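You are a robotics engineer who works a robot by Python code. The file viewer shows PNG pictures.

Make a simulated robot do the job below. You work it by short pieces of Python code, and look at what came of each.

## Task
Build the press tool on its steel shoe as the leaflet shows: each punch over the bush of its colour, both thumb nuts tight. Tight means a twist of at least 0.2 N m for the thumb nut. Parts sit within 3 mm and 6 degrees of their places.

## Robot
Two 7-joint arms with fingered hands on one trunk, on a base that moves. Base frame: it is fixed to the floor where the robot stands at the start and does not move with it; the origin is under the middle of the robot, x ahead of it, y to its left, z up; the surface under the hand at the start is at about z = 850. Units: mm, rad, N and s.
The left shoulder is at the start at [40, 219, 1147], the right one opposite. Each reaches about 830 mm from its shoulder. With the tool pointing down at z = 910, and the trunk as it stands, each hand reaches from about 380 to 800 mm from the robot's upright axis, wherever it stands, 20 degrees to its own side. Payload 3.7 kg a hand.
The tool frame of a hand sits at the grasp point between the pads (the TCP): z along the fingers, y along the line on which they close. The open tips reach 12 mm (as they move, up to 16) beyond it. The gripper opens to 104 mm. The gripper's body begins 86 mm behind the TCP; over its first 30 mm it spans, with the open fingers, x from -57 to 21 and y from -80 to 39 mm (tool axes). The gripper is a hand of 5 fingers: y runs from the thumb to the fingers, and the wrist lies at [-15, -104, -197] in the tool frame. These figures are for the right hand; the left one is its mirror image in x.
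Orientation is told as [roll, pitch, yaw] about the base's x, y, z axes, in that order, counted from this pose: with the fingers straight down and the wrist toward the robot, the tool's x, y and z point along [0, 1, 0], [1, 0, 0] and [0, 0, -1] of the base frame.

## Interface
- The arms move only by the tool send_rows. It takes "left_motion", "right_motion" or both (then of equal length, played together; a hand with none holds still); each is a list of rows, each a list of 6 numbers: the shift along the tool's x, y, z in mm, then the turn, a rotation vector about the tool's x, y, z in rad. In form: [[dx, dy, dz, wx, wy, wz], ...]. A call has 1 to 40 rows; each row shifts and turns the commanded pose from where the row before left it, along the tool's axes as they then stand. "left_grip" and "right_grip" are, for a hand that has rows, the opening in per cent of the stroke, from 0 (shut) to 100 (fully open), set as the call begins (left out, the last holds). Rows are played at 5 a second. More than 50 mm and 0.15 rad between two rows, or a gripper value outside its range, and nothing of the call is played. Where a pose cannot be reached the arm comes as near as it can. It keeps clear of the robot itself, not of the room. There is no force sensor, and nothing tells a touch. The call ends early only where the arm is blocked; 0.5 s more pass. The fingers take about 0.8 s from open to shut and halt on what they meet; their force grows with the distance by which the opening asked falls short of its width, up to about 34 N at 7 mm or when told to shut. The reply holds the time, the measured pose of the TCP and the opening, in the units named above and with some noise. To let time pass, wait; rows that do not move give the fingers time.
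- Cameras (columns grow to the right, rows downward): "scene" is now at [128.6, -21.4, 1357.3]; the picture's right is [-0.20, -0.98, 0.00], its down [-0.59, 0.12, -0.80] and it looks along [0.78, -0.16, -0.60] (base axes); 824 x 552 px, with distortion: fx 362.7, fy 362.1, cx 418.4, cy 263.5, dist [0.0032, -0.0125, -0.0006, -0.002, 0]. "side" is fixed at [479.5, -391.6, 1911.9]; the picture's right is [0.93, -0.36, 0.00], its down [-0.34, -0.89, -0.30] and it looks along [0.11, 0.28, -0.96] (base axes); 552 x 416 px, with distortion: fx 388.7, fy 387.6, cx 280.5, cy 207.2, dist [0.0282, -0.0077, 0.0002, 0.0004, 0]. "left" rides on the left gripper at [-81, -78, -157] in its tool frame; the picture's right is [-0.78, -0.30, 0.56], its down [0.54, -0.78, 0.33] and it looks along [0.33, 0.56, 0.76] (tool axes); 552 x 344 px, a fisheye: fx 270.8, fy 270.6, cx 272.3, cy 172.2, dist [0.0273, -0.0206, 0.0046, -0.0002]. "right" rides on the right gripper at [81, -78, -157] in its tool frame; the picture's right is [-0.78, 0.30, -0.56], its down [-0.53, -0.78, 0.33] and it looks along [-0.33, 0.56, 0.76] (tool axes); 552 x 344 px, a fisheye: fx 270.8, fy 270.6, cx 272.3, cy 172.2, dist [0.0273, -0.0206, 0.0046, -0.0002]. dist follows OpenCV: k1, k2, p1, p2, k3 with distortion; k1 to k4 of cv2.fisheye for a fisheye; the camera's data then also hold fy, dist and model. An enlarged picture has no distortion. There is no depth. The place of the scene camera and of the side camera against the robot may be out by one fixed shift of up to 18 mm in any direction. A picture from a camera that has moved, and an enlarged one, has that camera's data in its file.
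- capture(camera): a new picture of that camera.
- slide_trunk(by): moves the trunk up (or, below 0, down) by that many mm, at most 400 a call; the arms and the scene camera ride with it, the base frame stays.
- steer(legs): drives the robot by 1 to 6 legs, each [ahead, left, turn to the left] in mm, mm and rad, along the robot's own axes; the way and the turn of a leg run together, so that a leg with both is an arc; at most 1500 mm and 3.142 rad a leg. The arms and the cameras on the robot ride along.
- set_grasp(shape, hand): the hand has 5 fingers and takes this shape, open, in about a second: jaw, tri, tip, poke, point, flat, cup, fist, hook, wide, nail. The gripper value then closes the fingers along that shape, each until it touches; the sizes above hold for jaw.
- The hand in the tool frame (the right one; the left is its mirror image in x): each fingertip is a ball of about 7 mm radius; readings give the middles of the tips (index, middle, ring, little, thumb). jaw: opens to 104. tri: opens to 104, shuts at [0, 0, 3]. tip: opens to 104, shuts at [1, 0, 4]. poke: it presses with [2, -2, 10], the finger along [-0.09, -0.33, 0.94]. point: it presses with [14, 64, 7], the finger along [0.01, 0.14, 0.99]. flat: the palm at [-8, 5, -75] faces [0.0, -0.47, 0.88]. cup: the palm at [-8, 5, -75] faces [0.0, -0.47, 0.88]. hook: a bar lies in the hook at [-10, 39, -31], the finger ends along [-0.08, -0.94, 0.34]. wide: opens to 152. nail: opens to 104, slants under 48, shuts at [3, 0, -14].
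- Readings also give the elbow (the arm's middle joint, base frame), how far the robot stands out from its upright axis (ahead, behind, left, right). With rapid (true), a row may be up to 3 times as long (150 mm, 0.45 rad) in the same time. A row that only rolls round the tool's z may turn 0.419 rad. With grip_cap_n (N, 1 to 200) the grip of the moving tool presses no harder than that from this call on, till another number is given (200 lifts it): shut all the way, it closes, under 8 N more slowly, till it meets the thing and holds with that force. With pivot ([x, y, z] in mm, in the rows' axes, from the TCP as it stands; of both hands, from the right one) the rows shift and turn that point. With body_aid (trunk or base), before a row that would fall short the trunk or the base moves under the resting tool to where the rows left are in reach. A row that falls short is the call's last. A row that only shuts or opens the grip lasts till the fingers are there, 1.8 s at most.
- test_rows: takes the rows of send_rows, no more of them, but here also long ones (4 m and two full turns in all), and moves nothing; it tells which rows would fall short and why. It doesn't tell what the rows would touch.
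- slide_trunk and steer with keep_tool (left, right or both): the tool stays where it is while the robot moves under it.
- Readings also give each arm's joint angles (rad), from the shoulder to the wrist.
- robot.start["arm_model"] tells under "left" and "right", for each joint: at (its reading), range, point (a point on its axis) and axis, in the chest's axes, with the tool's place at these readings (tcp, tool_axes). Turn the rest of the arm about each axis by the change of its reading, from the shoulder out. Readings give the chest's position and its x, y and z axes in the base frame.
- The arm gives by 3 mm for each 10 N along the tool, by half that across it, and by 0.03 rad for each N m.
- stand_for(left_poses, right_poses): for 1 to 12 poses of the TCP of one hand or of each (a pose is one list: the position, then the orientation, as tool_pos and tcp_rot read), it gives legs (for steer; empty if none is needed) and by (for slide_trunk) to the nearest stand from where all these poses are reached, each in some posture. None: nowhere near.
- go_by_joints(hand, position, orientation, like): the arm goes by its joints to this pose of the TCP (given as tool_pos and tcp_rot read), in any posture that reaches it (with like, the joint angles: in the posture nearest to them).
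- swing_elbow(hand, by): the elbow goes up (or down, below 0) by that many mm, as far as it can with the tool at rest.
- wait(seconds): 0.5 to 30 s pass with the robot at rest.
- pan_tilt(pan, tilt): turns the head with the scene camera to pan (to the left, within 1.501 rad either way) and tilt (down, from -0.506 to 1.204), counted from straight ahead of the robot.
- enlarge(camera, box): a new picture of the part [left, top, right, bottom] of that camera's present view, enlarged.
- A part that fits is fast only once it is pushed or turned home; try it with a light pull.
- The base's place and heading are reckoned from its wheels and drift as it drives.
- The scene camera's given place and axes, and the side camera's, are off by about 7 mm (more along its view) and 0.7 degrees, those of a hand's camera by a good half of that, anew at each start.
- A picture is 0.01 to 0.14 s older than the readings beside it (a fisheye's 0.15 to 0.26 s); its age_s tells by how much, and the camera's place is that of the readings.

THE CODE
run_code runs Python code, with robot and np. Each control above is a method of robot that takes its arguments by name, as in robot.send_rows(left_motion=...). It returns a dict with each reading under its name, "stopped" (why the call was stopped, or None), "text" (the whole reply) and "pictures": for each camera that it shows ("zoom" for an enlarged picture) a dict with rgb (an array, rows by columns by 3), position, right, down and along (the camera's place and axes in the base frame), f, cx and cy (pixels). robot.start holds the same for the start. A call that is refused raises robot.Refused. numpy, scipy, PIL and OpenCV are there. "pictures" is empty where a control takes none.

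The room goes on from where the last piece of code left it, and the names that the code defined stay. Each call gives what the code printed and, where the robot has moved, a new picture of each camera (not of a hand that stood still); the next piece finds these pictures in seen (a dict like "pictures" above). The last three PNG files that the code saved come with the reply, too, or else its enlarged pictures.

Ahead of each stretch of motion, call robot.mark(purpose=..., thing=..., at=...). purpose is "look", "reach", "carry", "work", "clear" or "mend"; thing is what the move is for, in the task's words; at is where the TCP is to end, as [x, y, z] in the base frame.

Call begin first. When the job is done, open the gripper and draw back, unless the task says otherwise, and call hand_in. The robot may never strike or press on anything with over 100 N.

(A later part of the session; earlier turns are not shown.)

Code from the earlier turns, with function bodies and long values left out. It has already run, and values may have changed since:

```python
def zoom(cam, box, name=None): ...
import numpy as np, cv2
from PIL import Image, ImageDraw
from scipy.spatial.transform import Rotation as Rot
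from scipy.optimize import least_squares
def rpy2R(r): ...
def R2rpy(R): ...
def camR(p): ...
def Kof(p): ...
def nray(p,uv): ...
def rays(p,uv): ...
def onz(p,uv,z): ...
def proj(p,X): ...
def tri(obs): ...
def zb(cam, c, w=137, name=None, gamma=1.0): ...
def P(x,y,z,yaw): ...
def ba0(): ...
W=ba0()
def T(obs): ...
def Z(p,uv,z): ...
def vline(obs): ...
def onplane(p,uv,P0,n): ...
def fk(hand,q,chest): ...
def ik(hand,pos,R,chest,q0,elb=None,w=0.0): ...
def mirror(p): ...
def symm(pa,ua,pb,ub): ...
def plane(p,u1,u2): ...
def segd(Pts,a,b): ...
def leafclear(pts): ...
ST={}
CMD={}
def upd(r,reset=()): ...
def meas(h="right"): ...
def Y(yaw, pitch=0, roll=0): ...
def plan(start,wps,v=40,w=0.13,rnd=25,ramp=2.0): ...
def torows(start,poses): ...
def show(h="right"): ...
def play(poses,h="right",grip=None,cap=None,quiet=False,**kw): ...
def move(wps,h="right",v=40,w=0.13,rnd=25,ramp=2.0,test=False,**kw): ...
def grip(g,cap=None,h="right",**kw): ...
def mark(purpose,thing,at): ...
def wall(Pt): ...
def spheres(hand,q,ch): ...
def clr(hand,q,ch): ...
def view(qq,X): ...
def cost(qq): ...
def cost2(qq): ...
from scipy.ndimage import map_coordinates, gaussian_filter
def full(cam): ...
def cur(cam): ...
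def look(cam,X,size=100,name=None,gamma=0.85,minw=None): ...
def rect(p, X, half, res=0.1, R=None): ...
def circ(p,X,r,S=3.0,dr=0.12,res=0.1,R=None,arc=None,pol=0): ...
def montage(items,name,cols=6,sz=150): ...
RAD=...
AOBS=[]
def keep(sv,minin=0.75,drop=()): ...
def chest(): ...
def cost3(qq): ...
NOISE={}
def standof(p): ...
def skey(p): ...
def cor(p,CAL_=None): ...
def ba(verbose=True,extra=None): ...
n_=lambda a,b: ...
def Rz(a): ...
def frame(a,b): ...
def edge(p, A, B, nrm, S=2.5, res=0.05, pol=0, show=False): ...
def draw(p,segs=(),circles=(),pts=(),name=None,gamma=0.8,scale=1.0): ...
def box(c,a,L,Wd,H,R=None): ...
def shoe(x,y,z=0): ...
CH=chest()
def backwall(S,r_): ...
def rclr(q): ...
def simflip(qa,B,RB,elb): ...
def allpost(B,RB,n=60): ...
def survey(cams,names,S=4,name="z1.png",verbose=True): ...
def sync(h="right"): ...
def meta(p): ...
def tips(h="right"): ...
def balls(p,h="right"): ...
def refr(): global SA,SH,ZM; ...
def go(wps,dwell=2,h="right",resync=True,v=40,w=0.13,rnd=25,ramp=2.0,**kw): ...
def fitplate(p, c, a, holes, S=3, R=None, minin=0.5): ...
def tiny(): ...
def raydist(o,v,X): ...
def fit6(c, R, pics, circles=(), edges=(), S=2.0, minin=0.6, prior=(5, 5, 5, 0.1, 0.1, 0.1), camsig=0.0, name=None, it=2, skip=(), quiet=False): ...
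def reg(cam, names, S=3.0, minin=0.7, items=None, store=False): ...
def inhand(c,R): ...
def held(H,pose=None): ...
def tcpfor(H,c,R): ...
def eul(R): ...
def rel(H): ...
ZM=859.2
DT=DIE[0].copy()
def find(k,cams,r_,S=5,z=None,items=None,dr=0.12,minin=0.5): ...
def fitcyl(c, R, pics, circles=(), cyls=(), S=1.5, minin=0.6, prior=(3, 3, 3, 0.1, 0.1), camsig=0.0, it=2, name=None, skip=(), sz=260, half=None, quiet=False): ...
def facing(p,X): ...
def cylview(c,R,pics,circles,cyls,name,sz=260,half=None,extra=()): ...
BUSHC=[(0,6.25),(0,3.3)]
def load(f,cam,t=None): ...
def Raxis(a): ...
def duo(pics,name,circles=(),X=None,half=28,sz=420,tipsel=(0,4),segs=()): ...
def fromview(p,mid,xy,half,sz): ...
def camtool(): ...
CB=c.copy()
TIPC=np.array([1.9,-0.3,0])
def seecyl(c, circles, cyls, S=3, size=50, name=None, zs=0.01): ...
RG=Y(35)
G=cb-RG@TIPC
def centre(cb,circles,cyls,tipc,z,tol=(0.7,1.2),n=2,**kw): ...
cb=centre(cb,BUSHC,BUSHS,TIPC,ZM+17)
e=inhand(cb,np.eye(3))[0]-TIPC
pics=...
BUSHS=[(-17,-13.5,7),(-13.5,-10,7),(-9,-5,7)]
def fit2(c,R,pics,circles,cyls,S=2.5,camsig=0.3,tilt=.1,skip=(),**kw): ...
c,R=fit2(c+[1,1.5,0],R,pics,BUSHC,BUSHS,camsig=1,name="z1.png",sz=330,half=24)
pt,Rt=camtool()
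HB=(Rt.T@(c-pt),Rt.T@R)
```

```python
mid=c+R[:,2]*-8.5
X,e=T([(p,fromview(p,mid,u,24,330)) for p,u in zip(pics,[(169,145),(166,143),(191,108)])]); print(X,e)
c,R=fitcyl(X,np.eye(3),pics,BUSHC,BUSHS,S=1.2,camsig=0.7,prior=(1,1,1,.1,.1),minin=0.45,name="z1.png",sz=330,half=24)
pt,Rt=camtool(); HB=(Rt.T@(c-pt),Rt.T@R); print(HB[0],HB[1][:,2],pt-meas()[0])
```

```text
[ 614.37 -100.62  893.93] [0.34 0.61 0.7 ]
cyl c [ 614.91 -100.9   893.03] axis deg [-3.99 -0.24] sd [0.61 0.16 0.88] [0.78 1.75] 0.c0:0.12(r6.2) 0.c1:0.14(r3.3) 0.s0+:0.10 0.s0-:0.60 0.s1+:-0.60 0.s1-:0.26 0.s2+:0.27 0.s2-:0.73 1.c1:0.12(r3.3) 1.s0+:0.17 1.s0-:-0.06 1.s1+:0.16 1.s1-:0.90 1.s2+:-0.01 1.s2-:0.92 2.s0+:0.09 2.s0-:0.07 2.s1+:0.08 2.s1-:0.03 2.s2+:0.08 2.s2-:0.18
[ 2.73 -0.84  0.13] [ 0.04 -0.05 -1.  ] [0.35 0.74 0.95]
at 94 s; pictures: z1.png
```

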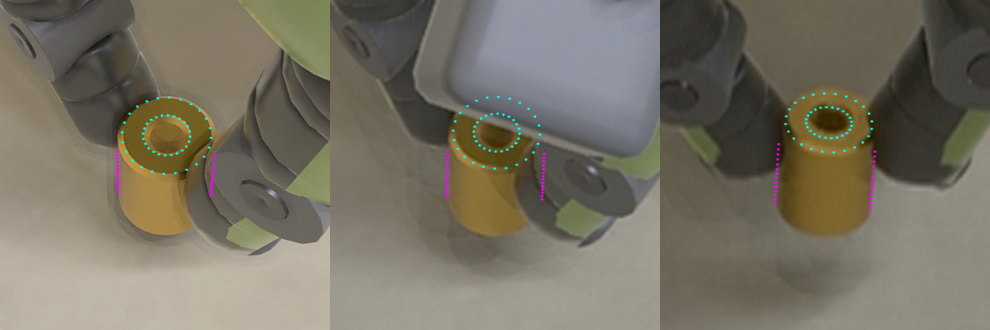

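```python
def upright(H,yaw,frac=1.0):
    # tool orientation with this yaw in which the held round part stands upright
    R1=Y(yaw); a=R1@H[1][:,2]; v=np.cross(a,[0,0,1.]); s=np.linalg.norm(v)
    return Rot.from_rotvec(v/max(s,1e-9)*np.arcsin(s)*frac).as_matrix()@R1
def tcpbottom(H,L,X,Rt): return X-Rt@(H[0]-L*H[1][:,2])
MARKS=["shoe hole near","shoe hole far","studN","studF"]
def regall(marks=None,cams=("scene","left","right"),S=3.5):
    for cam in cams: reg(cam,marks or MARKS,S=S)
def hover(H,L,target,circles,cyls,cams=("right","scene","left"),name="z1.png",tilt=.04,size=50,skip=(),half=26,S=1.2,extra_r=7.35,camsig=0.3):
    pt,Rt=camtool(); c,R=held(H,(pt,Rt)); pics=[look(cam,c-R[:,2]*L/2,size) for cam in cams]
    c,R=fitcyl(c,R,pics,circles,cyls,S=S,camsig=camsig,prior=(1,1,1,tilt,tilt),minin=0.45,skip=skip)
    cylview(c,R,pics,circles,cyls,name,330,half,extra=[(target,extra_r)])
    b=c-R[:,2]*L; print("  bottom minus target",b-target,"tilt",np.degrees(R[:2,2]))
    return c,R,(Rt.T@(c-pt),Rt.T@R)
TH=W["hole gold"]; RT=upright(HB,81,0.8); pT=tcpbottom(HB,18,TH+[0,0,4],RT)
p0,R0_=meas()
r=go([(np.r_[p0[:2]+[-4,15],962],Y(42)),(pT+[0,0,36],RT),(pT,RT)],v=[30,35,12],rnd=22)
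regall(["shoe hole near","studN","hole black","hole purple"])
c,R,HB=hover(HB,18,TH,BUSHC,BUSHS)
```

```text
right t 97.2 pos [547.  102.5 925.6] rpy [ 1.78  2.58 81.25] err [0.98 2.76 1.32] [-0.09 -0.11  0.21] w 10.1 elb [519.7, -286.4, 1144.0] q [ 1.19  0.85 -1.41  1.94  1.23 -0.94  0.15]
reg scene [ 0.09  0.11  0.01 -0.34  0.35 -0.24] shoe hole near(0.4,0.3):0.00 studN(0.5,0.3):0.00
reg left [ 0.5   0.09  1.43 -0.09 -0.32  0.17] shoe hole near(-1.0,-0.2):0.08 hole purple(-0.5,-0.3):0.08
reg right [ 1.45 -1.58 -0.16  1.12  0.03 -1.  ] shoe hole near(-0.6,-2.1):0.05 studN(-1.1,-2.1):0.08
cyl c [543.64 102.97 928.19] axis deg [-3.73 -1.3 ] sd [0.31 0.25 0.63] [0.9  1.26] 0.s0+:-0.12 0.s0-:-0.18 0.s1+:-0.05 0.s1-:-0.24 0.s2+:0.03 0.s2-:0.44 1.s0+:0.72 1.s0-:0.13 1.s1+:0.16 1.s1-:0.34 1.s2+:0.55 1.s2-:0.21 2.c0:0.06(r6.2) 2.c1:0.05(r3.1) 2.s0+:-0.52 2.s0-:-0.27 2.s1+:-0.40 2.s1-:-0.19 2.s2+:-0.11 2.s2-:-0.02
  bottom minus target [1.43 3.87 7.95] tilt [-3.73 -1.3 ]
at 97 s; pictures: scene, right, side, z1.png
```

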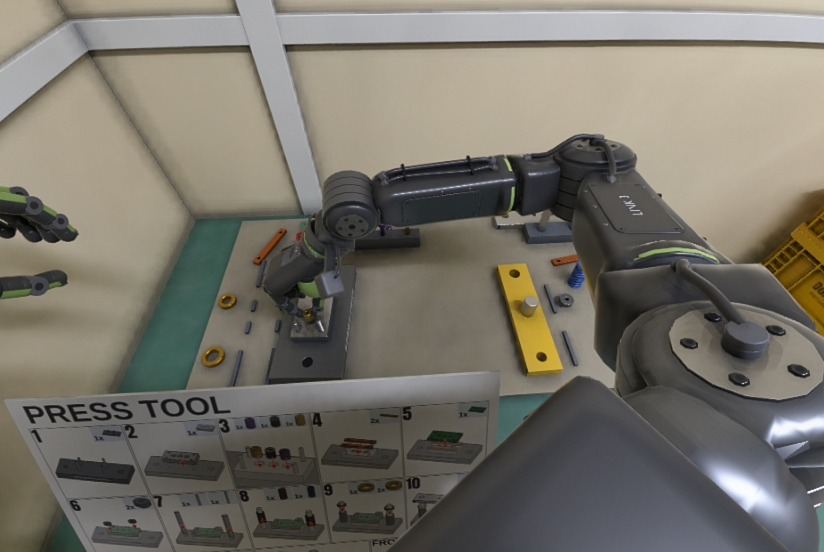

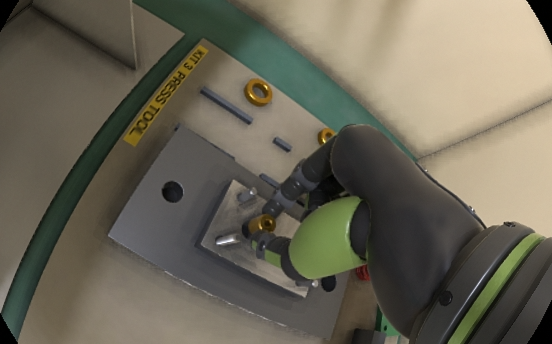

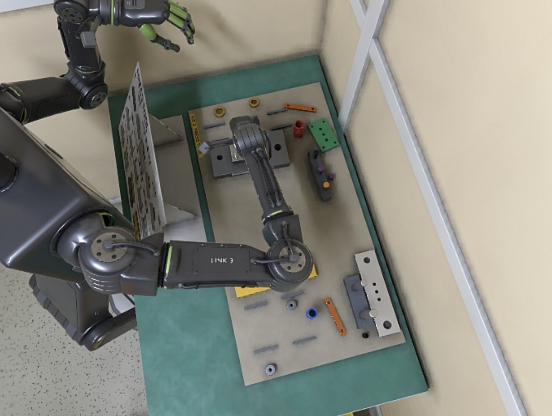

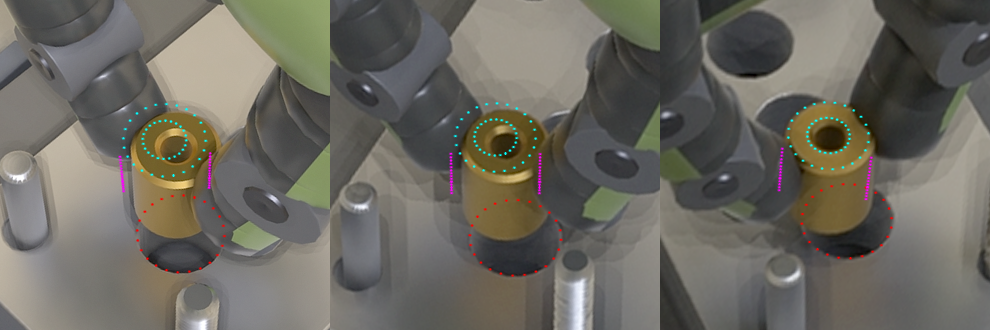

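```python
def coarse(p,X,radii,S=4.0,R=None,res=0.12):
    half=max(radii)+S+2; im=rect(p,X,half,res,R); n=(im.shape[0]-1)//2
    f=gaussian_filter(np.sqrt(im.astype(float)+4),(1.8,1.8,0)); gy,gx=np.gradient(f,axis=(0,1))
    th=np.linspace(0,2*np.pi,60,endpoint=False); c,s=np.cos(th),-np.sin(th)
    o=np.arange(-S,S+.01,0.15)/res; ox,oy=np.meshgrid(o,o); sc=0
    for r_ in radii:
        xi=np.rint(n+ox[...,None]+r_/res*c).astype(int); yi=np.rint(n+oy[...,None]+r_/res*s).astype(int)
        a=np.linalg.norm(gx[yi,xi]*c[:,None]+gy[yi,xi]*s[:,None],axis=-1); b=np.linalg.norm(-gx[yi,xi]*s[:,None]+gy[yi,xi]*c[:,None],axis=-1)
        sc=sc+np.sqrt(np.maximum(a-b,0)).mean(-1)
    i=np.unravel_index(sc.argmax(),sc.shape); R=np.eye(3) if R is None else R
    return np.array(X,float)+ox[i]*res*R[:,0]-oy[i]*res*R[:,1],(sc[i]-np.median(sc))/sc.std()
def toptri(c,R,pics,radii,S=4.0,zs=2.0):
    ob=[]
    for p in pics:
        X,q_=coarse(p,c,radii,S,R); o=cor(p)["position"]; ob.append((o,(X-o)/np.linalg.norm(X-o),q_))
    f=lambda x:np.r_[np.concatenate([np.cross(v,x-o)/0.2*min(1,q_/5) for o,v,q_ in ob]),(x-c)/[4,4,zs]]
    best=None
    for o,v,q_ in ob:
        s=least_squares(f,o+v*((c[2]-o[2])/v[2]),loss="cauchy",f_scale=2)
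        if best is None or s.cost<best.cost: best=s
    print("  top",best.x,"moved",best.x-c,[f"{np.linalg.norm(np.cross(v,best.x-o)):.2f}/q{q_:.0f}" for o,v,q_ in ob]); return best.x
def hover(H,L,target,circles,cyls,radii=None,cams=("right","scene","left"),name="z1.png",tilt=.05,size=50,skip=(),half=26,S=0.9,extra_r=7.35,camsig=0.3):
    pt,Rt=camtool(); c,R=held(H,(pt,Rt)); pics=[look(cam,c-R[:,2]*L/2,size) for cam in cams]
    c=toptri(c,R,pics,radii or [r_ for z,r_ in circles if z==0])
    c,R=fitcyl(c,R,pics,circles,cyls,S=S,camsig=camsig,prior=(.3,.3,.4,tilt,tilt),minin=0.45,skip=skip)
    if name: cylview(c,R,pics,circles,cyls,name,300,half,extra=[(target,extra_r)])
    b=c-R[:,2]*L; print("  bottom minus target",b-target,"tilt",np.degrees(R[:2,2]),"in hand",Rt.T@(c-pt))
    return c,R,(Rt.T@(c-pt),Rt.T@R)
HB=(np.array([2.73,-0.84,0.13]),Rot.from_rotvec([np.pi,0,0]).as_matrix()@Rot.from_rotvec([-0.05,0.04,0]).as_matrix()); print(HB[1][:,2])
c,R,HB=hover(HB,18,TH,BUSHC,BUSHS,radii=[6.25,3.3,2.5])
```

```text
[ 0.04 -0.05 -1.  ]
  top [545.   101.62 925.35] moved [ 0.34 -2.23 -1.68] ['0.12/q6', '0.04/q5', '0.07/q5']
cyl c [545.07 101.75 925.44] axis deg [ 0.15 -0.21] sd [0.16 0.11 0.27] [0.47 0.78] 0.c0:0.06(r6.3) 0.c1:0.01(r3.3) 0.s0+:0.16 0.s0-:0.61 0.s1+:0.12 0.s1-:0.25 0.s2+:0.04 0.s2-:0.64 1.c0:0.03(r6.3) 1.c1:0.04(r3.3) 1.s0+:0.08 1.s1+:0.04 1.s2+:-0.01 1.s2-:0.11 2.c0:0.09(r6.4) 2.c1:0.06(r3.2) 2.s0-:-0.11 2.s1-:-0.08 2.s2+:-0.55 2.s2-:0.34
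  bottom minus target [1.65 2.31 5.16] tilt [ 0.15 -0.21] in hand [ 1.95 -2.78  1.78]
at 97 s; pictures: z1.png
```

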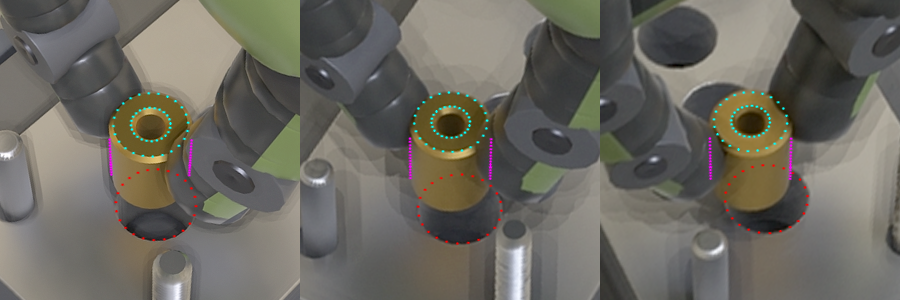

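```python
def nudge(dp,dR=None,about=None,v=3,dwell=1,**kw):
    p0,R0_=CMD["right"]; dp=np.array(dp,float)
    if dR is not None:
        pm=meas()[0]; dp=dp+(dR-np.eye(3))@(pm-about); R0_=dR@R0_
    return go([(p0+dp,R0_)],v=v,ramp=1,dwell=dwell,resync=False,**kw)
b=c-R[:,2]*18
nudge(TH+[0,0,1.5]-b)
regall(["shoe hole near","studN","hole black","hole purple"])
c,R,HB=hover(HB,18,TH,BUSHC,BUSHS,radii=[6.25,3.3,2.5])
```

```text
right t 98.1 pos [547.1  98.7 919.8] rpy [ 1.72  2.58 81.13] err [ 2.72  1.28 -0.83] [-0.1  -0.17  0.1 ] w 10.1 elb [520.3, -290.6, 1141.8] q [ 1.18  0.86 -1.42  1.95  1.22 -0.93  0.15]
reg scene [ 0.09  0.13  0.06 -0.33  0.43 -0.25] shoe hole near(0.4,0.4):0.01 studN(0.5,0.4):0.01
reg left [-0.2  -0.2   0.32  0.67 -0.94 -0.16] shoe hole near(-1.0,-0.1):0.01
reg right [ 1.18 -0.4  -0.59  0.63  0.2  -0.13] shoe hole near(-0.7,-0.8):0.04 studN(-1.2,-0.7):0.05
  top [544.31  99.3  922.3 ] moved [-0.96  2.7   2.86] ['0.09/q6', '0.54/q5', '0.29/q5']
cyl c [544.38  99.42 922.52] axis deg [-0.43 -0.59] sd [0.16 0.12 0.29] [0.49 0.76] 0.c0:0.04(r6.2) 0.c1:0.03(r3.3) 0.s0+:0.15 0.s0-:0.63 0.s1+:0.10 0.s1-:0.29 0.s2+:0.05 0.s2-:0.64 1.c0:0.14(r6.2) 1.c1:0.09(r3.2) 1.s0+:0.10 1.s1+:0.05 1.s1-:0.43 1.s2+:0.04 1.s2-:-0.12 2.c0:0.08(r6.4) 2.c1:0.03(r3.2) 2.s0-:0.08 2.s1-:-0.12 2.s2+:-0.49 2.s2-:-0.18
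  bottom minus target [1.14 0.1  2.24] tilt [-0.43 -0.59] in hand [ 3.36 -0.28 -1.37]
at 98 s; pictures: scene, right, side, z1.png
```

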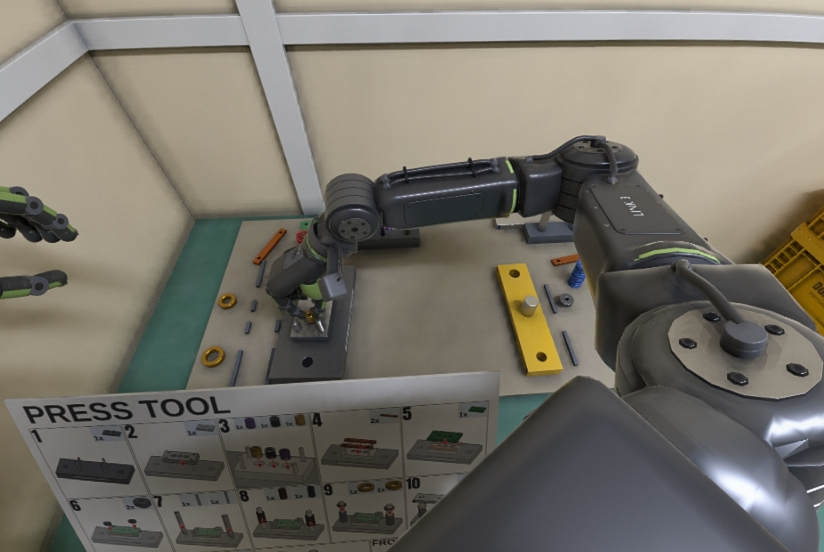

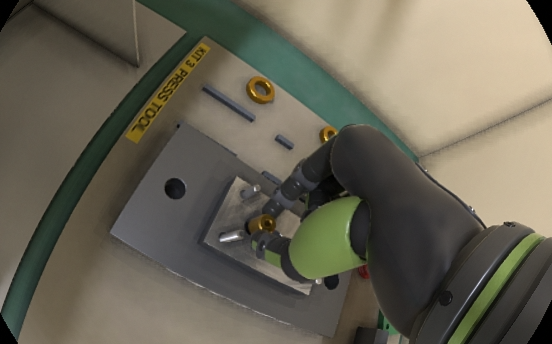

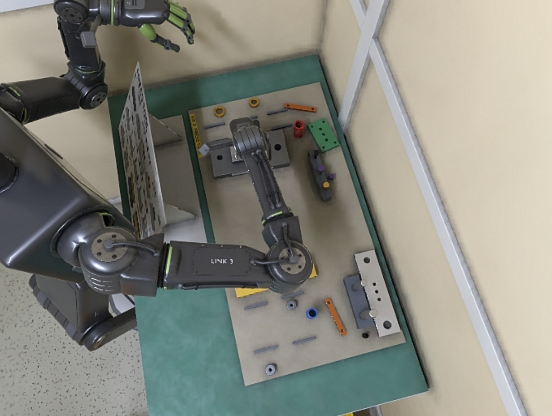

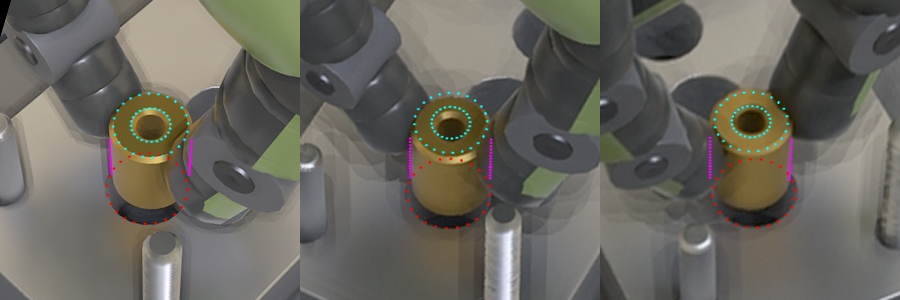

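```python
def lower(b,target,depth,clear=1.0,v=2.5,dwell=1,**kw):
    p0,R0_=CMD["right"]; e=target-b
    return go([(p0+[e[0],e[1],min(0,e[2]+clear)],R0_),(p0+[e[0],e[1],e[2]-depth],R0_)],v=[1.5,v],ramp=1,dwell=dwell,rnd=0,resync=False,**kw)
b=c-R[:,2]*18
lower(b,TH,4.5)
regall(["shoe hole near","studN","hole black","hole purple"])
c,R,HB=hover(HB,18,TH,BUSHC,BUSHS[2:],radii=[6.25,3.3,2.5])
```

```text
right t 99.4 pos [543.9  99.5 914.9] rpy [ 1.72  2.58 81.13] err [0.66 2.18 1.01] [-0.1  -0.17  0.1 ] w 10.1 elb [522.0, -291.1, 1141.1] q [ 1.19  0.86 -1.45  1.95  1.21 -0.9   0.16]
reg scene [ 0.08  0.08  0.06 -0.17  0.38 -0.22] shoe hole near(0.3,0.4):0.01 studN(0.3,0.3):0.01
reg left [ 0.58  0.01  1.45 -0.29 -0.69 -0.13] shoe hole near(-1.1,-0.1):0.12 studN(-0.9,-0.3):0.03 hole black(-0.7,-0.3):0.12
reg right [ 1.17 -1.28  0.3   0.93  0.74 -0.58] shoe hole near(-0.8,-1.9):0.02 studN(-1.1,-1.9):0.04
  top [542.12 100.01 915.52] moved [ 0.87 -1.46 -1.73] ['0.13/q7', '0.21/q5', '0.07/q5']
cyl c [542.18 100.12 915.69] axis deg [-1.24 -0.76] sd [0.16 0.12 0.28] [1.43 1.85] 0.c0:0.05(r6.3) 0.c1:0.07(r3.3) 0.s0+:0.12 0.s0-:0.78 1.c0:0.16(r6.3) 1.c1:0.18(r3.1) 1.s0+:0.22 1.s0-:0.84 2.c0:0.13(r6.5) 2.c1:0.13(r3.3) 2.s0+:-0.28 2.s0-:-0.17
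  bottom minus target [-0.8   0.85 -4.59] tilt [-1.24 -0.76] in hand [ 2.18 -1.39  0.22]
at 99 s; pictures: scene, right, side, z1.png
```

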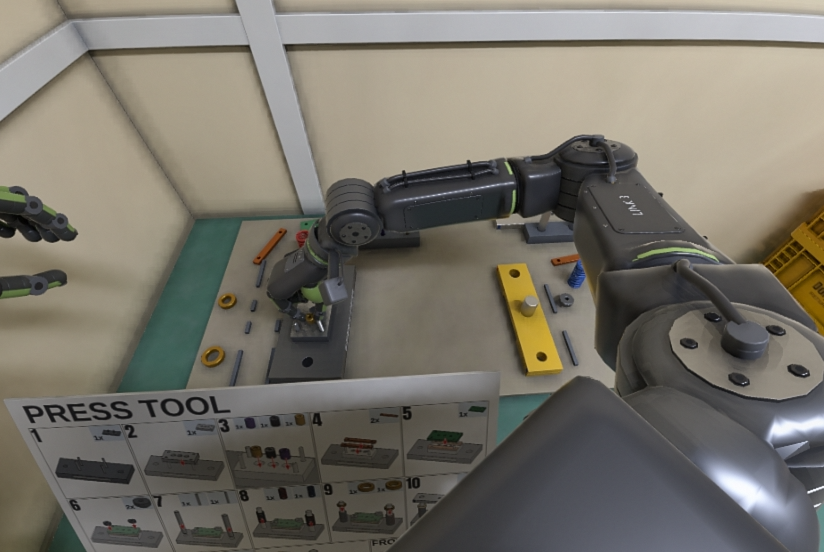

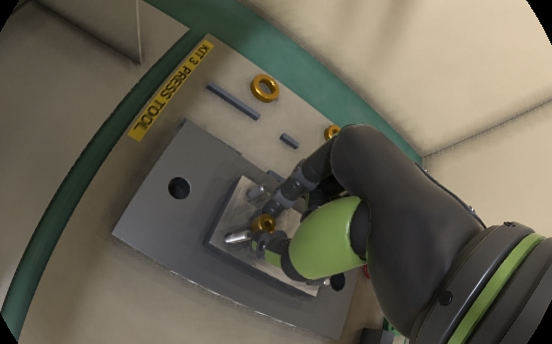

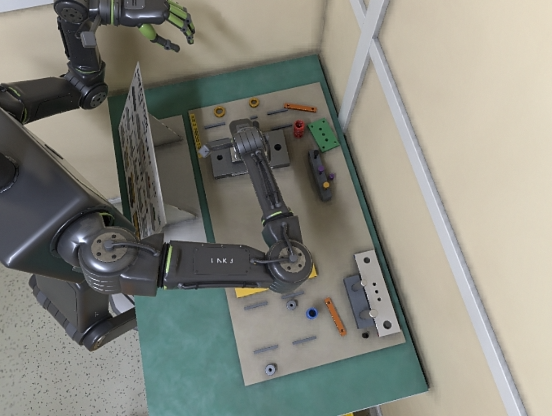

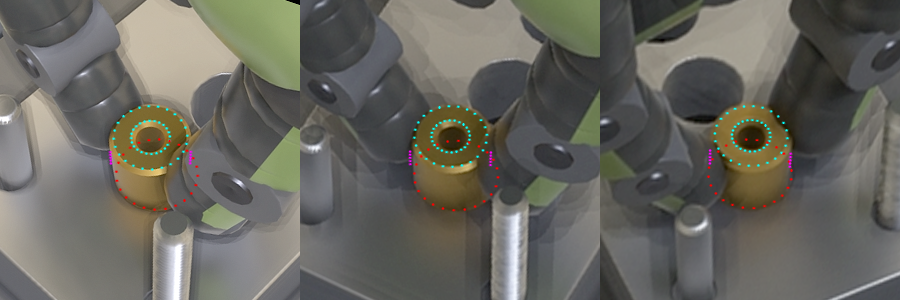

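```python
mark("clear","gold bush",meas()[0]+[0,0,45])
r=grip(25)
regall(["shoe hole near","studN","hole black","hole purple"])
pics=[look(cam,TH,50) for cam in("right","scene","left")]
duo(pics,"z1.png",X=TH+[0,0,5],circles=[(TH,7.35)],sz=300,tipsel=())
```

```text
right t 100.7 pos [544.5 100.2 914.6] rpy [ 1.66  2.58 81.13] err [1.26 2.88 0.71] [-0.11 -0.23  0.1 ] w 31.8 elb [522.0, -291.1, 1141.1] q [ 1.19  0.86 -1.45  1.94  1.21 -0.9   0.16]
reg scene [ 0.1   0.1   0.05 -0.19  0.29 -0.32] shoe hole near(0.3,0.3):0.01 studN(0.4,0.3):0.01 hole black(0.4,0.3):0.01
reg left [ 0.54  0.02  1.24 -0.26 -0.53 -0.33] shoe hole near(-1.0,0.0):0.10 studN(-0.7,-0.1):0.01 hole black(-0.6,-0.2):0.10
reg right [ 1.12 -0.86  0.34  0.66  0.85 -0.53] shoe hole near(-0.9,-1.5):0.02 studN(-1.1,-1.5):0.03
at 101 s; pictures: scene, right, side, z1.png
```

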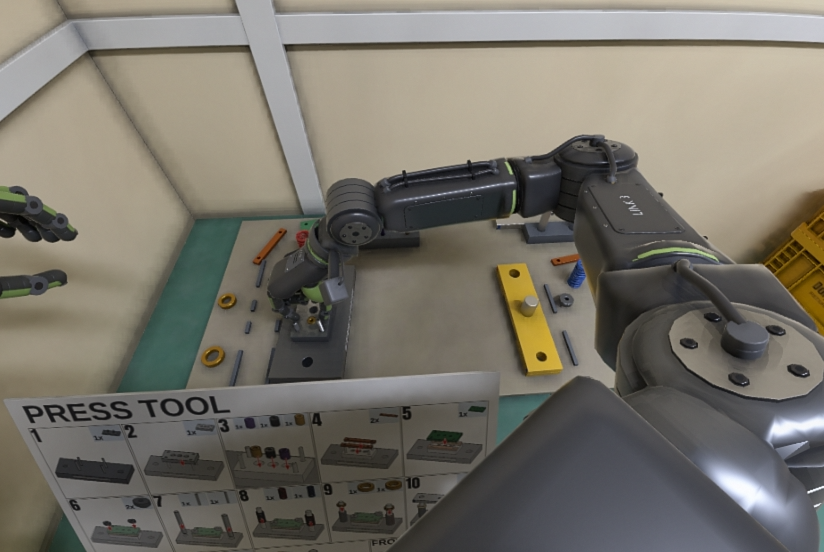

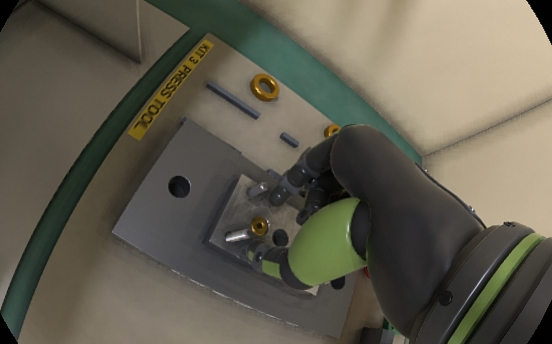

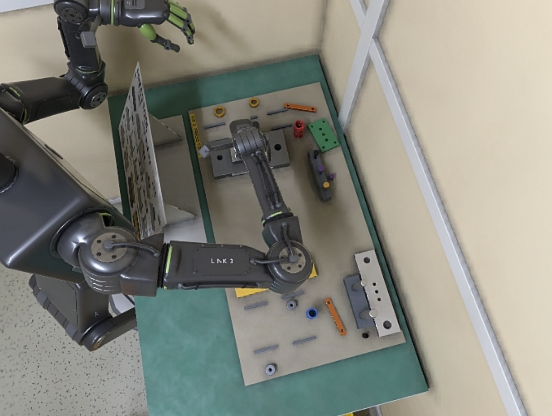

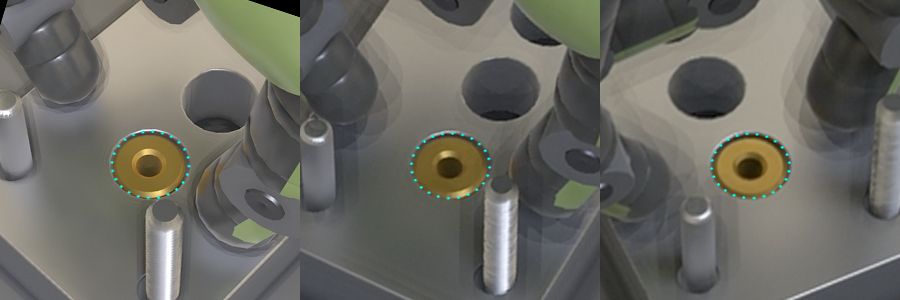

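```python
reg("side",["pplate hole blue","strip2 a","strip2 b","yellow hole blue"])
p=look("side",[668,-483,870],90)
X,q_=coarse(p,[668,-485,ZM+18],[6.25,4.3,3.5],6); print(X,q_); W["black bush"]=X
print("block corners",Z(p,[(228,181),(325,158)],ZM+28),"plate corner",Z(p,[(357,226),(483,195)],ZM+14),"pillar",Z(p,(322,86),999))
draw(p,circles=[(X,7)],name="z1.png")
qq,e,pp=ik("right",X,Y(-8),CH,np.array([1.0,1.7,-1.5,1.6,1.0,-0.4,0.8])); print(qq,pp[3])
```

```text
reg side [-0.03 -0.04 -0.22  0.32  0.3   0.61] pplate hole blue(-0.3,-0.1):0.03 strip2 a(-0.3,-0.1):0.05 strip2 b(-0.1,-0.1):0.06
[ 664.25 -485.6   877.2 ] 5.397446764683711
block corners [[ 651.   -463.59  887.2 ]
 [ 692.55 -470.04  887.2 ]] plate corner [[ 696.28 -500.65  873.2 ]
 [ 751.09 -508.83  873.2 ]] pillar [ 678.42 -438.27  999.  ]
[ 0.89  1.82 -1.65  1.52  1.31 -0.25  0.66] [ 334.15 -480.17 1263.41]
at 101 s; pictures: z1.png
```

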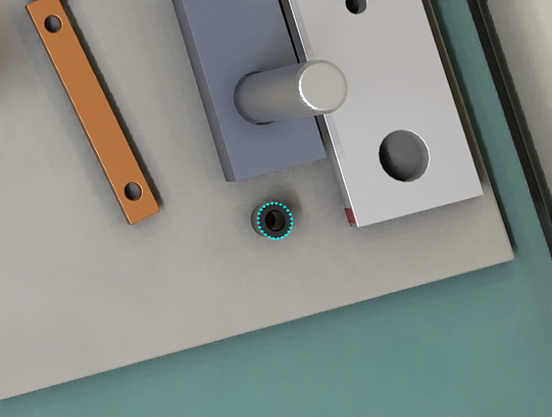

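```python
def goc(wps,**kw): return go(wps,resync=False,**kw)
RG=Y(-8); cb=W["black bush"].copy(); G=cb-RG@TIPC; G[2]=ZM+16.5
p0,R0_=CMD["right"]
mark("reach","black bush",G)
r=goc([(p0+[0,0,55],R0_),(np.array([600,-200,1030]),Y(25)),(G+[-12,-6,160],RG),(G+[0,-2,70],RG),(G+[0,0,26],RG)],v=[25,45,45,35,15],rnd=40); print(ST["right_fingertips"])
BLKC=[(0,6.25),(0,4.3)]
p=look("right",cb,50); X,q_=coarse(p,cb,[6.25,4.3,3.5],5); print(X,q_)
cb=seecyl(X,BLKC,BUSHS,S=1,name="z1.png")
```

```text
right t 106.1 pos [ 665.4 -485.9  903.9] rpy [-0.17  0.06 -8.02] err [1.12 1.62 2.2 ] [-0.16  0.08 -0.02] w 25.3 elb [302.7, -487.1, 1247.7] q [ 1.26  1.89 -1.8   1.57  1.34 -0.44  0.5 ]
[[0.2, 21.3, 3.2], [-8.8, -3.9, -47.5], [-24.7, -6.8, -54.5], [-37.7, -7.8, -61.5], [-0.1, -20.3, 3.0]]
[ 666.3  -485.55  877.2 ] 3.776143601292365
cyl c [ 666.02 -484.99  877.2 ] axis deg [-0.01 -0.  ] sd [0.12 0.15 0.01] [0.11 0.11] 0.c0:0.14(r7.0) 0.s0+:0.03 0.s0-:0.05 0.s1+:0.03 0.s1-:0.10 0.s2+:0.03 0.s2-:0.10
   in hand [ 1.07  0.52 26.7 ]
at 106 s; pictures: scene, right, side, z1.png
```

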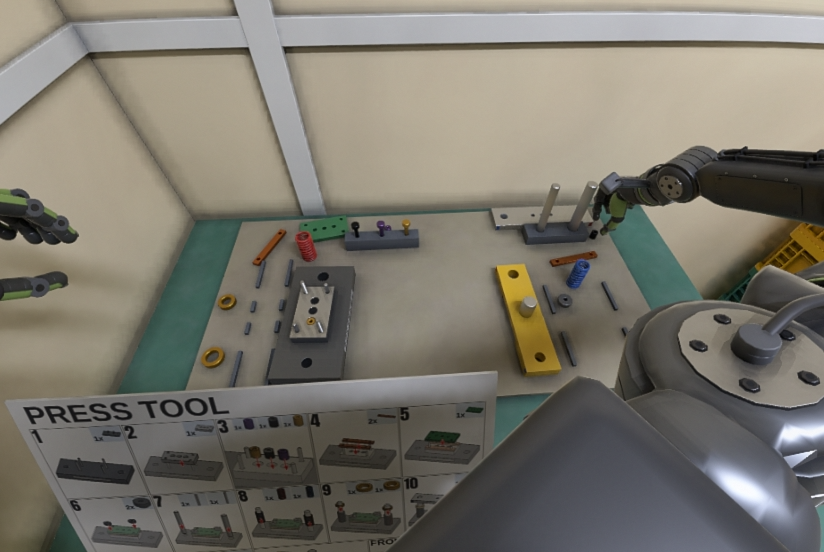

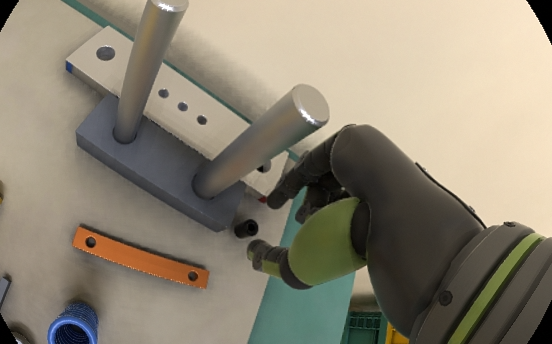

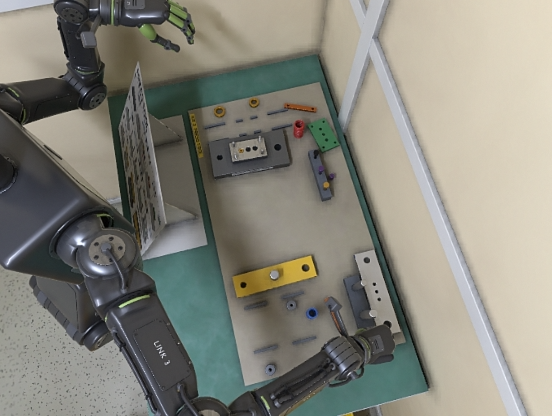

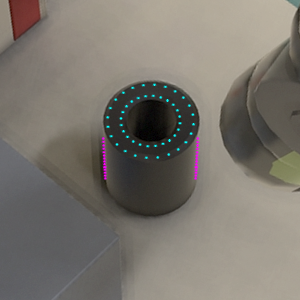

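```python
def seetop(c,radii,circles,cyls,name=None,S=4,size=50,zs=1.5):
    # hand camera alone; depth from the part's size, held loosely to the expected height
    NOISE.pop(skey(cur("right")),None); p=look("right",c,size); X,q_=coarse(p,c,radii,S)
    c,R=fitcyl(X,np.eye(3),[p],circles,cyls,S=0.9,prior=(3,3,zs,.002,.002),minin=0.45,name=name,sz=300)
    e=inhand(c,R)[0]; print("   in hand",e,"q",round(q_,1)); return c,e
nudge([0,-0.3,-26],v=10,dwell=2)
BLKC=[(-0.6,6.9),(-0.7,3.55)]
cb,e=seetop(cb,[6.9,3.55],BLKC,BUSHS,name="z1.png")
```

```text
right t 107.4 pos [ 664.  -486.7  878.3] rpy [-0.17  0.06 -8.02] err [-0.28  1.12  2.6 ] [-0.16  0.08 -0.02] w 25.3 elb [317.1, -485.1, 1240.8] q [ 1.24  1.85 -1.87  1.52  1.3  -0.35  0.56]
cyl c [ 666.13 -484.91  875.98] axis deg [-0.02 -0.01] sd [0.49 0.66 1.16] [0.11 0.11] 0.c0:0.14(r7.0) 0.c1:0.15(r3.6) 0.s0+:0.01 0.s0-:0.11 0.s1+:0.01 0.s1-:0.11 0.s2+:0.01 0.s2-:0.06
   in hand [2.08 1.86 2.32] q 6.8
at 107 s; pictures: scene, right, side, z1.png
```

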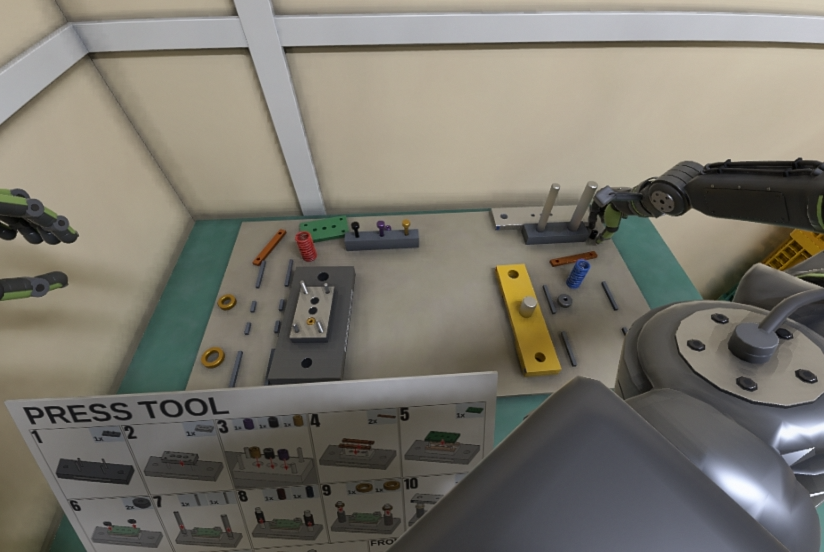

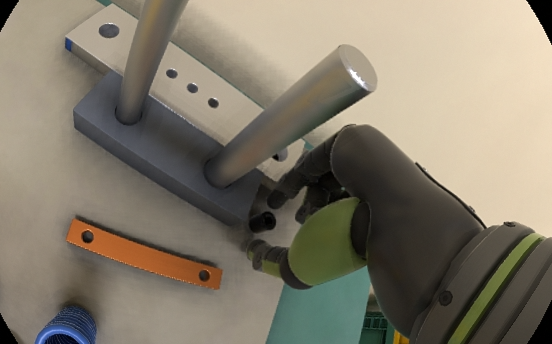

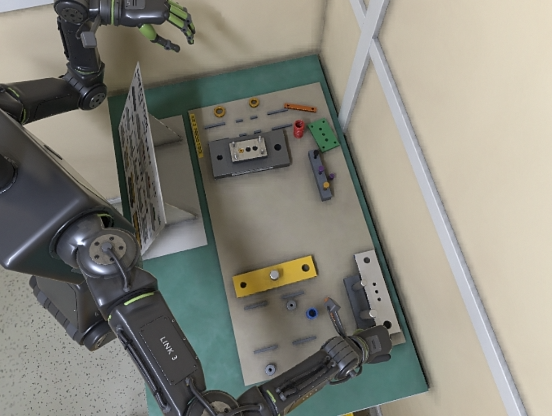

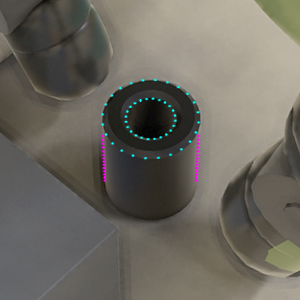

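```python
def reg(cam,names,S=3.0,minin=0.7,items=None,store=False,quiet=False):
    ob=[]; b=cur(cam); NOISE.pop(skey(b),None)
    for k in names:
        p=look(cam,W[k],40)
        if p is None: continue
        m=circ(p,W[k],RAD[k],S=S,dr=0.05 if RAD[k]>3 else 0.12,res=0.1 if RAD[k]>3 else 0.06)
        if items is not None: items.append((f"{cam[:2]} {k[:9]} {m['inl']:.1f}",m["vis"]))
        if m["inl"]>=minin:
            ob.append((k,p,m["uv"],m["X"]-W[k]))
            if store: AOBS.append((k,meta(p),m["uv"]))
    if not ob: print("reg",cam,"no marks"); return
    key=skey(ob[0][1]); sg=np.array([.6,.6,.6,1.5,1.5,1.5]) if cam in("scene","side") else np.array([1.2,1.2,1.2,2,2,2])
    def res(x):
        NOISE[key]=x*[1,1,1,.001,.001,.001]; out=[]
        for k,p,uv,_ in ob:
            q=cor(p); out.extend(np.cross(rays(q,uv)[0],W[k]-q["position"])/0.1)
        return np.r_[out,x/sg]
    s=least_squares(res,np.zeros(6),loss="soft_l1",f_scale=2.0); f=res(s.x); NOISE[skey(b)]=NOISE[key]
    if not quiet: print("reg",cam,s.x.round(1)," ".join(f"{k}:{np.linalg.norm(f[3*i:3*i+3])*.1:.2f}" for i,(k,p,uv,dx) in enumerate(ob)))
def seew(c,radii,circles,cyls,marks,name=None,S=4,size=50):
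    reg("right",marks,S=4.5); p=look("right",c,size); X,q_=coarse(p,c,radii,S)
    c,R=fitcyl(X,np.eye(3),[p],circles,cyls,S=0.9,prior=(3,3,.01,.002,.002),minin=0.45,name=name,sz=300,quiet=True)
    pt,Rt=camtool(); e=Rt.T@(c-pt); print("   at",c,"in hand",e,"q",round(q_,1),"true-read",pt-meas()[0]); return c,e
cb[2]=ZM+18
cb,e=seew(cb,[6.9,3.55],BLKC,BUSHS,["strip2 a","strip2 b","pplate hole blue","yellow hole red"]); tiny()
```

```text
reg right [ 0.8  1.5  0.  -0.5  0.5  1.4] strip2 a:0.06 strip2 b:0.04 pplate hole blue:0.04
   at [ 664.37 -485.64  877.2 ] in hand [2.68 1.23 1.05] q 6.7 true-read [-1.22 -1.41 -0.04]
at 107 s; pictures: t.png
```

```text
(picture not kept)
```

```python
R_=meas()[1]; nudge(R_@(e-[1.9,-0.3,-1.3]),dwell=1)
cb,e=seew(cb,[6.9,3.55],BLKC,BUSHS,["strip2 a","strip2 b","pplate hole blue"])
if abs(e[0]-1.9)<1.0 and e[2]<0.3:
    HB=(e,meas()[1].T); r=grip(0,cap=5); print(ST["right_fingertips"])
    mark("carry","black bush",W["hole black"]+[0,0,11])
    nudge([0,-1,30],v=10,dwell=1); print(ST["right_fingertips"])
    p=look("right",held(HB)[0],50); duo([p],"z1.png",X=held(HB)[0],sz=300,tipsel=())
else: tiny()
```

```text
right t 108.2 pos [ 666.5 -487.5  872.8] rpy [-0.29  0.   -7.85] err [ 0.6  -0.23 -0.55] [-0.28  0.04  0.15] w 25.3 elb [320.3, -485.8, 1244.6] q [ 1.24  1.84 -1.88  1.52  1.29 -0.35  0.58]
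reg right [ 1.1  1.5 -1.8 -0.1  0.   0.2] strip2 a:0.07 strip2 b:0.04 pplate hole blue:0.03
   at [ 664.34 -485.67  877.2 ] in hand [ 2.61 -0.55 -2.93] q 7.7 true-read [-1.97 -0.84  1.48]
right t 109.7 pos [ 666.3 -487.5  872.8] rpy [-0.17  0.17 -7.91] err [ 0.4  -0.23 -0.55] [-0.15  0.19  0.09] w 12.2 elb [320.3, -485.8, 1244.6] q [ 1.24  1.84 -1.88  1.52  1.29 -0.35  0.58]
[[1.2, 9.7, 3.7], [-9.0, -3.5, -51.8], [-25.1, -6.6, -59.9], [-35.8, -8.3, -65.4], [0.8, -13.9, 2.8]]
right t 111.2 pos [ 666.2 -485.6  904.4] rpy [-0.29  0.17 -7.91] err [0.3  2.67 1.05] [-0.26  0.21  0.09] w 10.7 elb [304.2, -490.2, 1248.1] q [ 1.24  1.89 -1.79  1.56  1.35 -0.43  0.5 ]
[[1.2, 9.7, 3.7], [-8.7, -2.7, -57.0], [-24.8, -5.0, -64.5], [-36.9, -7.3, -68.7], [0.6, -15.4, 3.1]]
at 111 s; pictures: scene, right, side, z1.png
```

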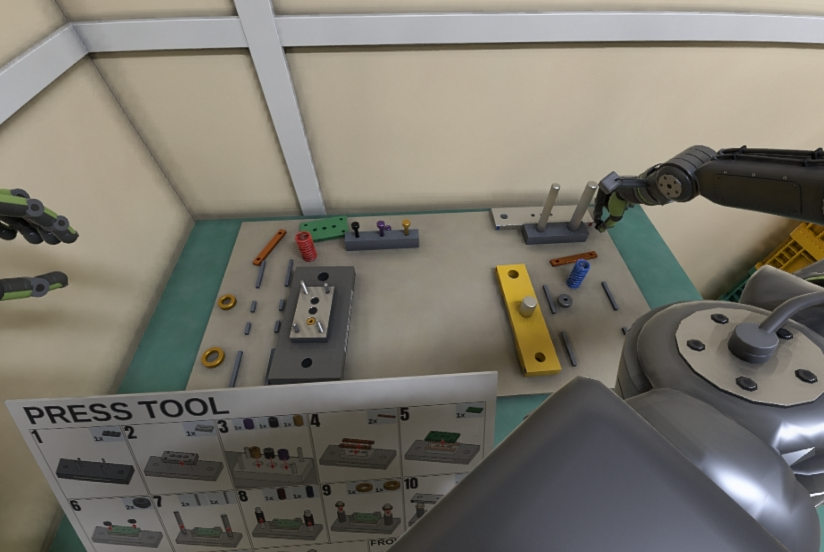

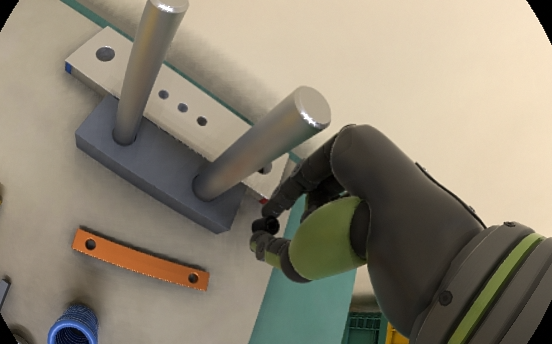

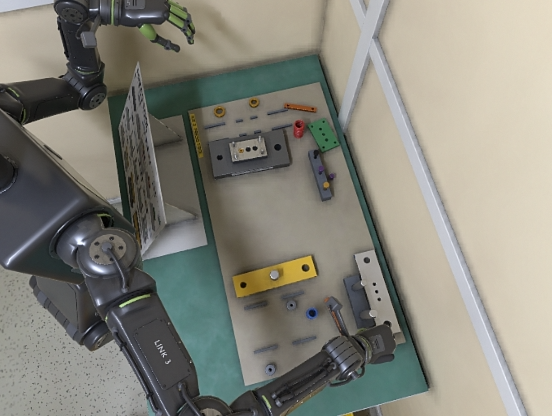

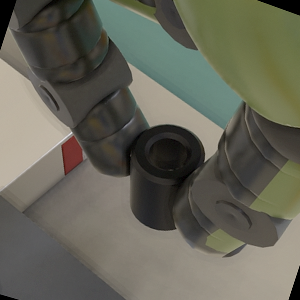

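```python
HB=(np.array([2.6,-2.2,-2.3]),Rot.from_rotvec([np.pi,0,0]).as_matrix()@Rot.from_rotvec([-0.04,0.02,0]).as_matrix())
TH=W["hole black"]; RT=upright(HB,81); pT=tcpbottom(HB,18,TH+[0,0,5.5],RT)
p0,R0_=CMD["right"]
r=goc([(p0+[-8,-4,130],R0_),(np.array([595,-200,1030]),Y(25)),(pT+[0,0,45],RT),(pT,RT)],v=[30,42,40,14],rnd=35)
DM=["shoe hole near","studN","hole gold","hole purple"]; RAD["hole gold"]=7.35
regall(["shoe hole near","studN","hole purple"])
c,R,HB=hover(HB,18,TH,BLKC,BUSHS,radii=[6.9,6.25,4.3,3.55])
```

```text
right t 116.9 pos [564.4 100.3 921.9] rpy [ 1.03  2.29 81.02] err [-1.5   2.73 -1.44] [-0.02 -0.11 -0.  ] w 10.5 elb [521.9, -287.3, 1144.8] q [ 1.2   0.85 -1.42  1.89  1.26 -0.92  0.1 ]
reg scene [ 0.1  0.1  0.  -0.2  0.3 -0.3] shoe hole near:0.01 studN:0.01
reg left [-0.5  0.3  2.1  0.8 -1.8  0.6] shoe hole near:0.04 studN:0.04
reg right [-0.8 -0.4 -0.3  0.2 -0.5  0.1] shoe hole near:0.01
  top [562.42  99.37 927.67] moved [1.94 0.67 3.4 ] ['0.75/q3', '0.37/q5', '0.38/q3']
cyl c [562.52  99.31 927.81] axis deg [2.95 0.28] sd [0.27 0.16 0.41] [0.74 1.63] 0.c0:1.64(r6.9) 0.s0+:-0.07 0.s0-:-0.75 0.s1+:-0.11 0.s1-:0.29 0.s2+:0.77 0.s2-:0.21 1.c0:0.07(r7.0) 1.c1:0.16(r3.5) 1.s0+:0.07 1.s1+:0.06 1.s2+:0.23 1.s2-:0.15 2.s0+:0.17 2.s0-:0.15 2.s1+:0.11 2.s1-:0.57 2.s2+:0.24 2.s2-:0.74
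  bottom minus target [-1.46  3.33  7.55] tilt [2.95 0.28] in hand [ 0.75 -1.43 -5.9 ]
at 117 s; pictures: scene, right, side, z1.png
```

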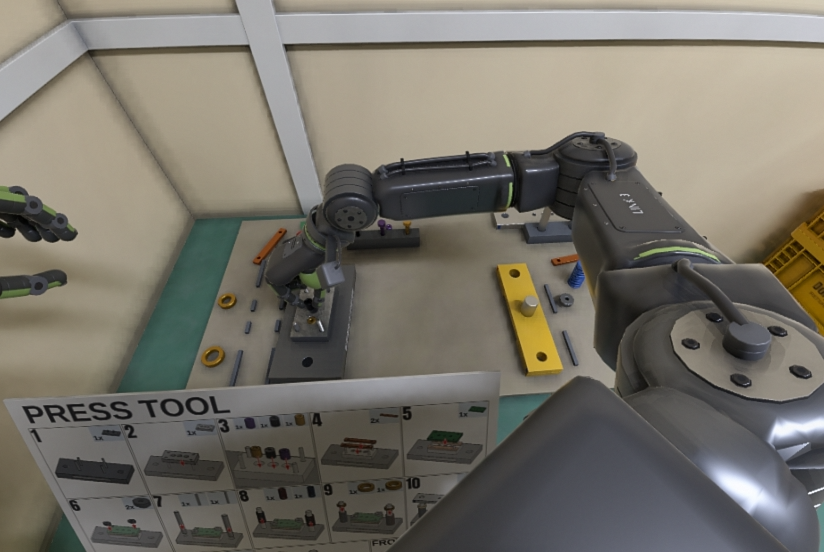

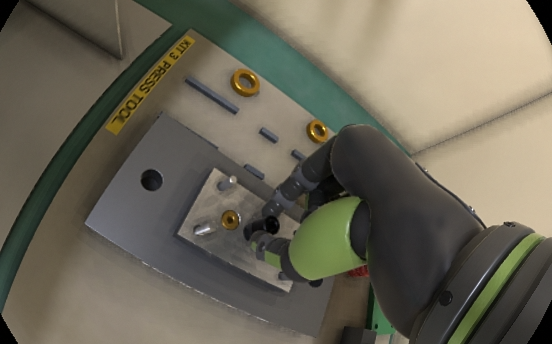

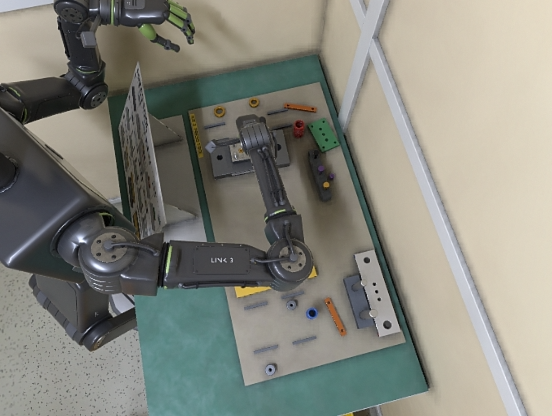

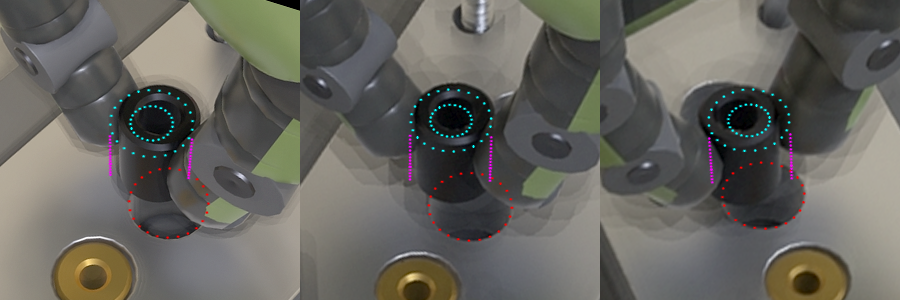

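```python
ob=[]
for cam in("scene","left"):
    p=look(cam,W["hole gold"],40); m=circ(p,W["hole gold"],3.3,S=1.5,dr=0.05,res=0.06); ob.append((p,m["uv"])); print(m["X"],m["inl"])
W["gold top"],e=T(ob); RAD["gold top"]=3.3; print(W["gold top"]-W["hole gold"],e)
W["gold top"]=np.r_[np.mean([Z(p,uv,DT[2])[:2] for p,uv in ob],0),DT[2]] if abs(W["gold top"][2]-DT[2])<0.7 else W["gold top"]
regall(["shoe hole near","studN","gold top"])
pics=[look(cam,c-[0,0,9],45) for cam in("right","scene","left")]
def bright(pics,X,half=17,sz=400,name="z1.png",g=0.45,circles=()):
    out=[]
    for p in pics:
        F=facing(p,X); res=2*half/sz; im=rect(p,X,half,res,F)[:sz,:sz].astype(float); im=np.clip(im/np.percentile(im,97),0,1)**g; im=(255*im).astype(np.uint8).copy(); o=cor(p)["position"]
        th=np.linspace(0,2*np.pi,25)[:-1]
        for cc in circles:
            RR=cc[2] if len(cc)>2 else np.eye(3); Q=cc[0]+cc[1]*(np.cos(th)[:,None]*RR[:,0]+np.sin(th)[:,None]*RR[:,1])
            t=((X-o)@F[:,2])/((Q-o)@F[:,2]); Y_=(o+(Q-o)*t[:,None]-X)@F
            for u in np.rint(np.c_[sz/2+Y_[:,0]/res,sz/2-Y_[:,1]/res]*8).astype(np.int32): cv2.circle(im,tuple(map(int,u)),7,(255,0,0),-1,cv2.LINE_AA,3)
        out.append(im)
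    Image.fromarray(np.hstack(out)).save(name)
mid=c-[0,0,10]; bright(pics,mid)
```

```text
[543.58  99.75 902.28] 0.6527777777777778
[543.63  99.54 902.28] 0.5
[0.03 0.17 0.33] [0.03 0.03]
reg scene [ 0.   0.1 -0.  -0.3  0.6  0. ] shoe hole near:0.02 studN:0.05 gold top:0.06
reg left [-1.2 -0.1  1.4  0.6 -2.   0.4] shoe hole near:0.01
reg right [-0.8 -0.4 -0.3  0.2 -0.5  0.1] shoe hole near:0.01
at 117 s; pictures: z1.png
```

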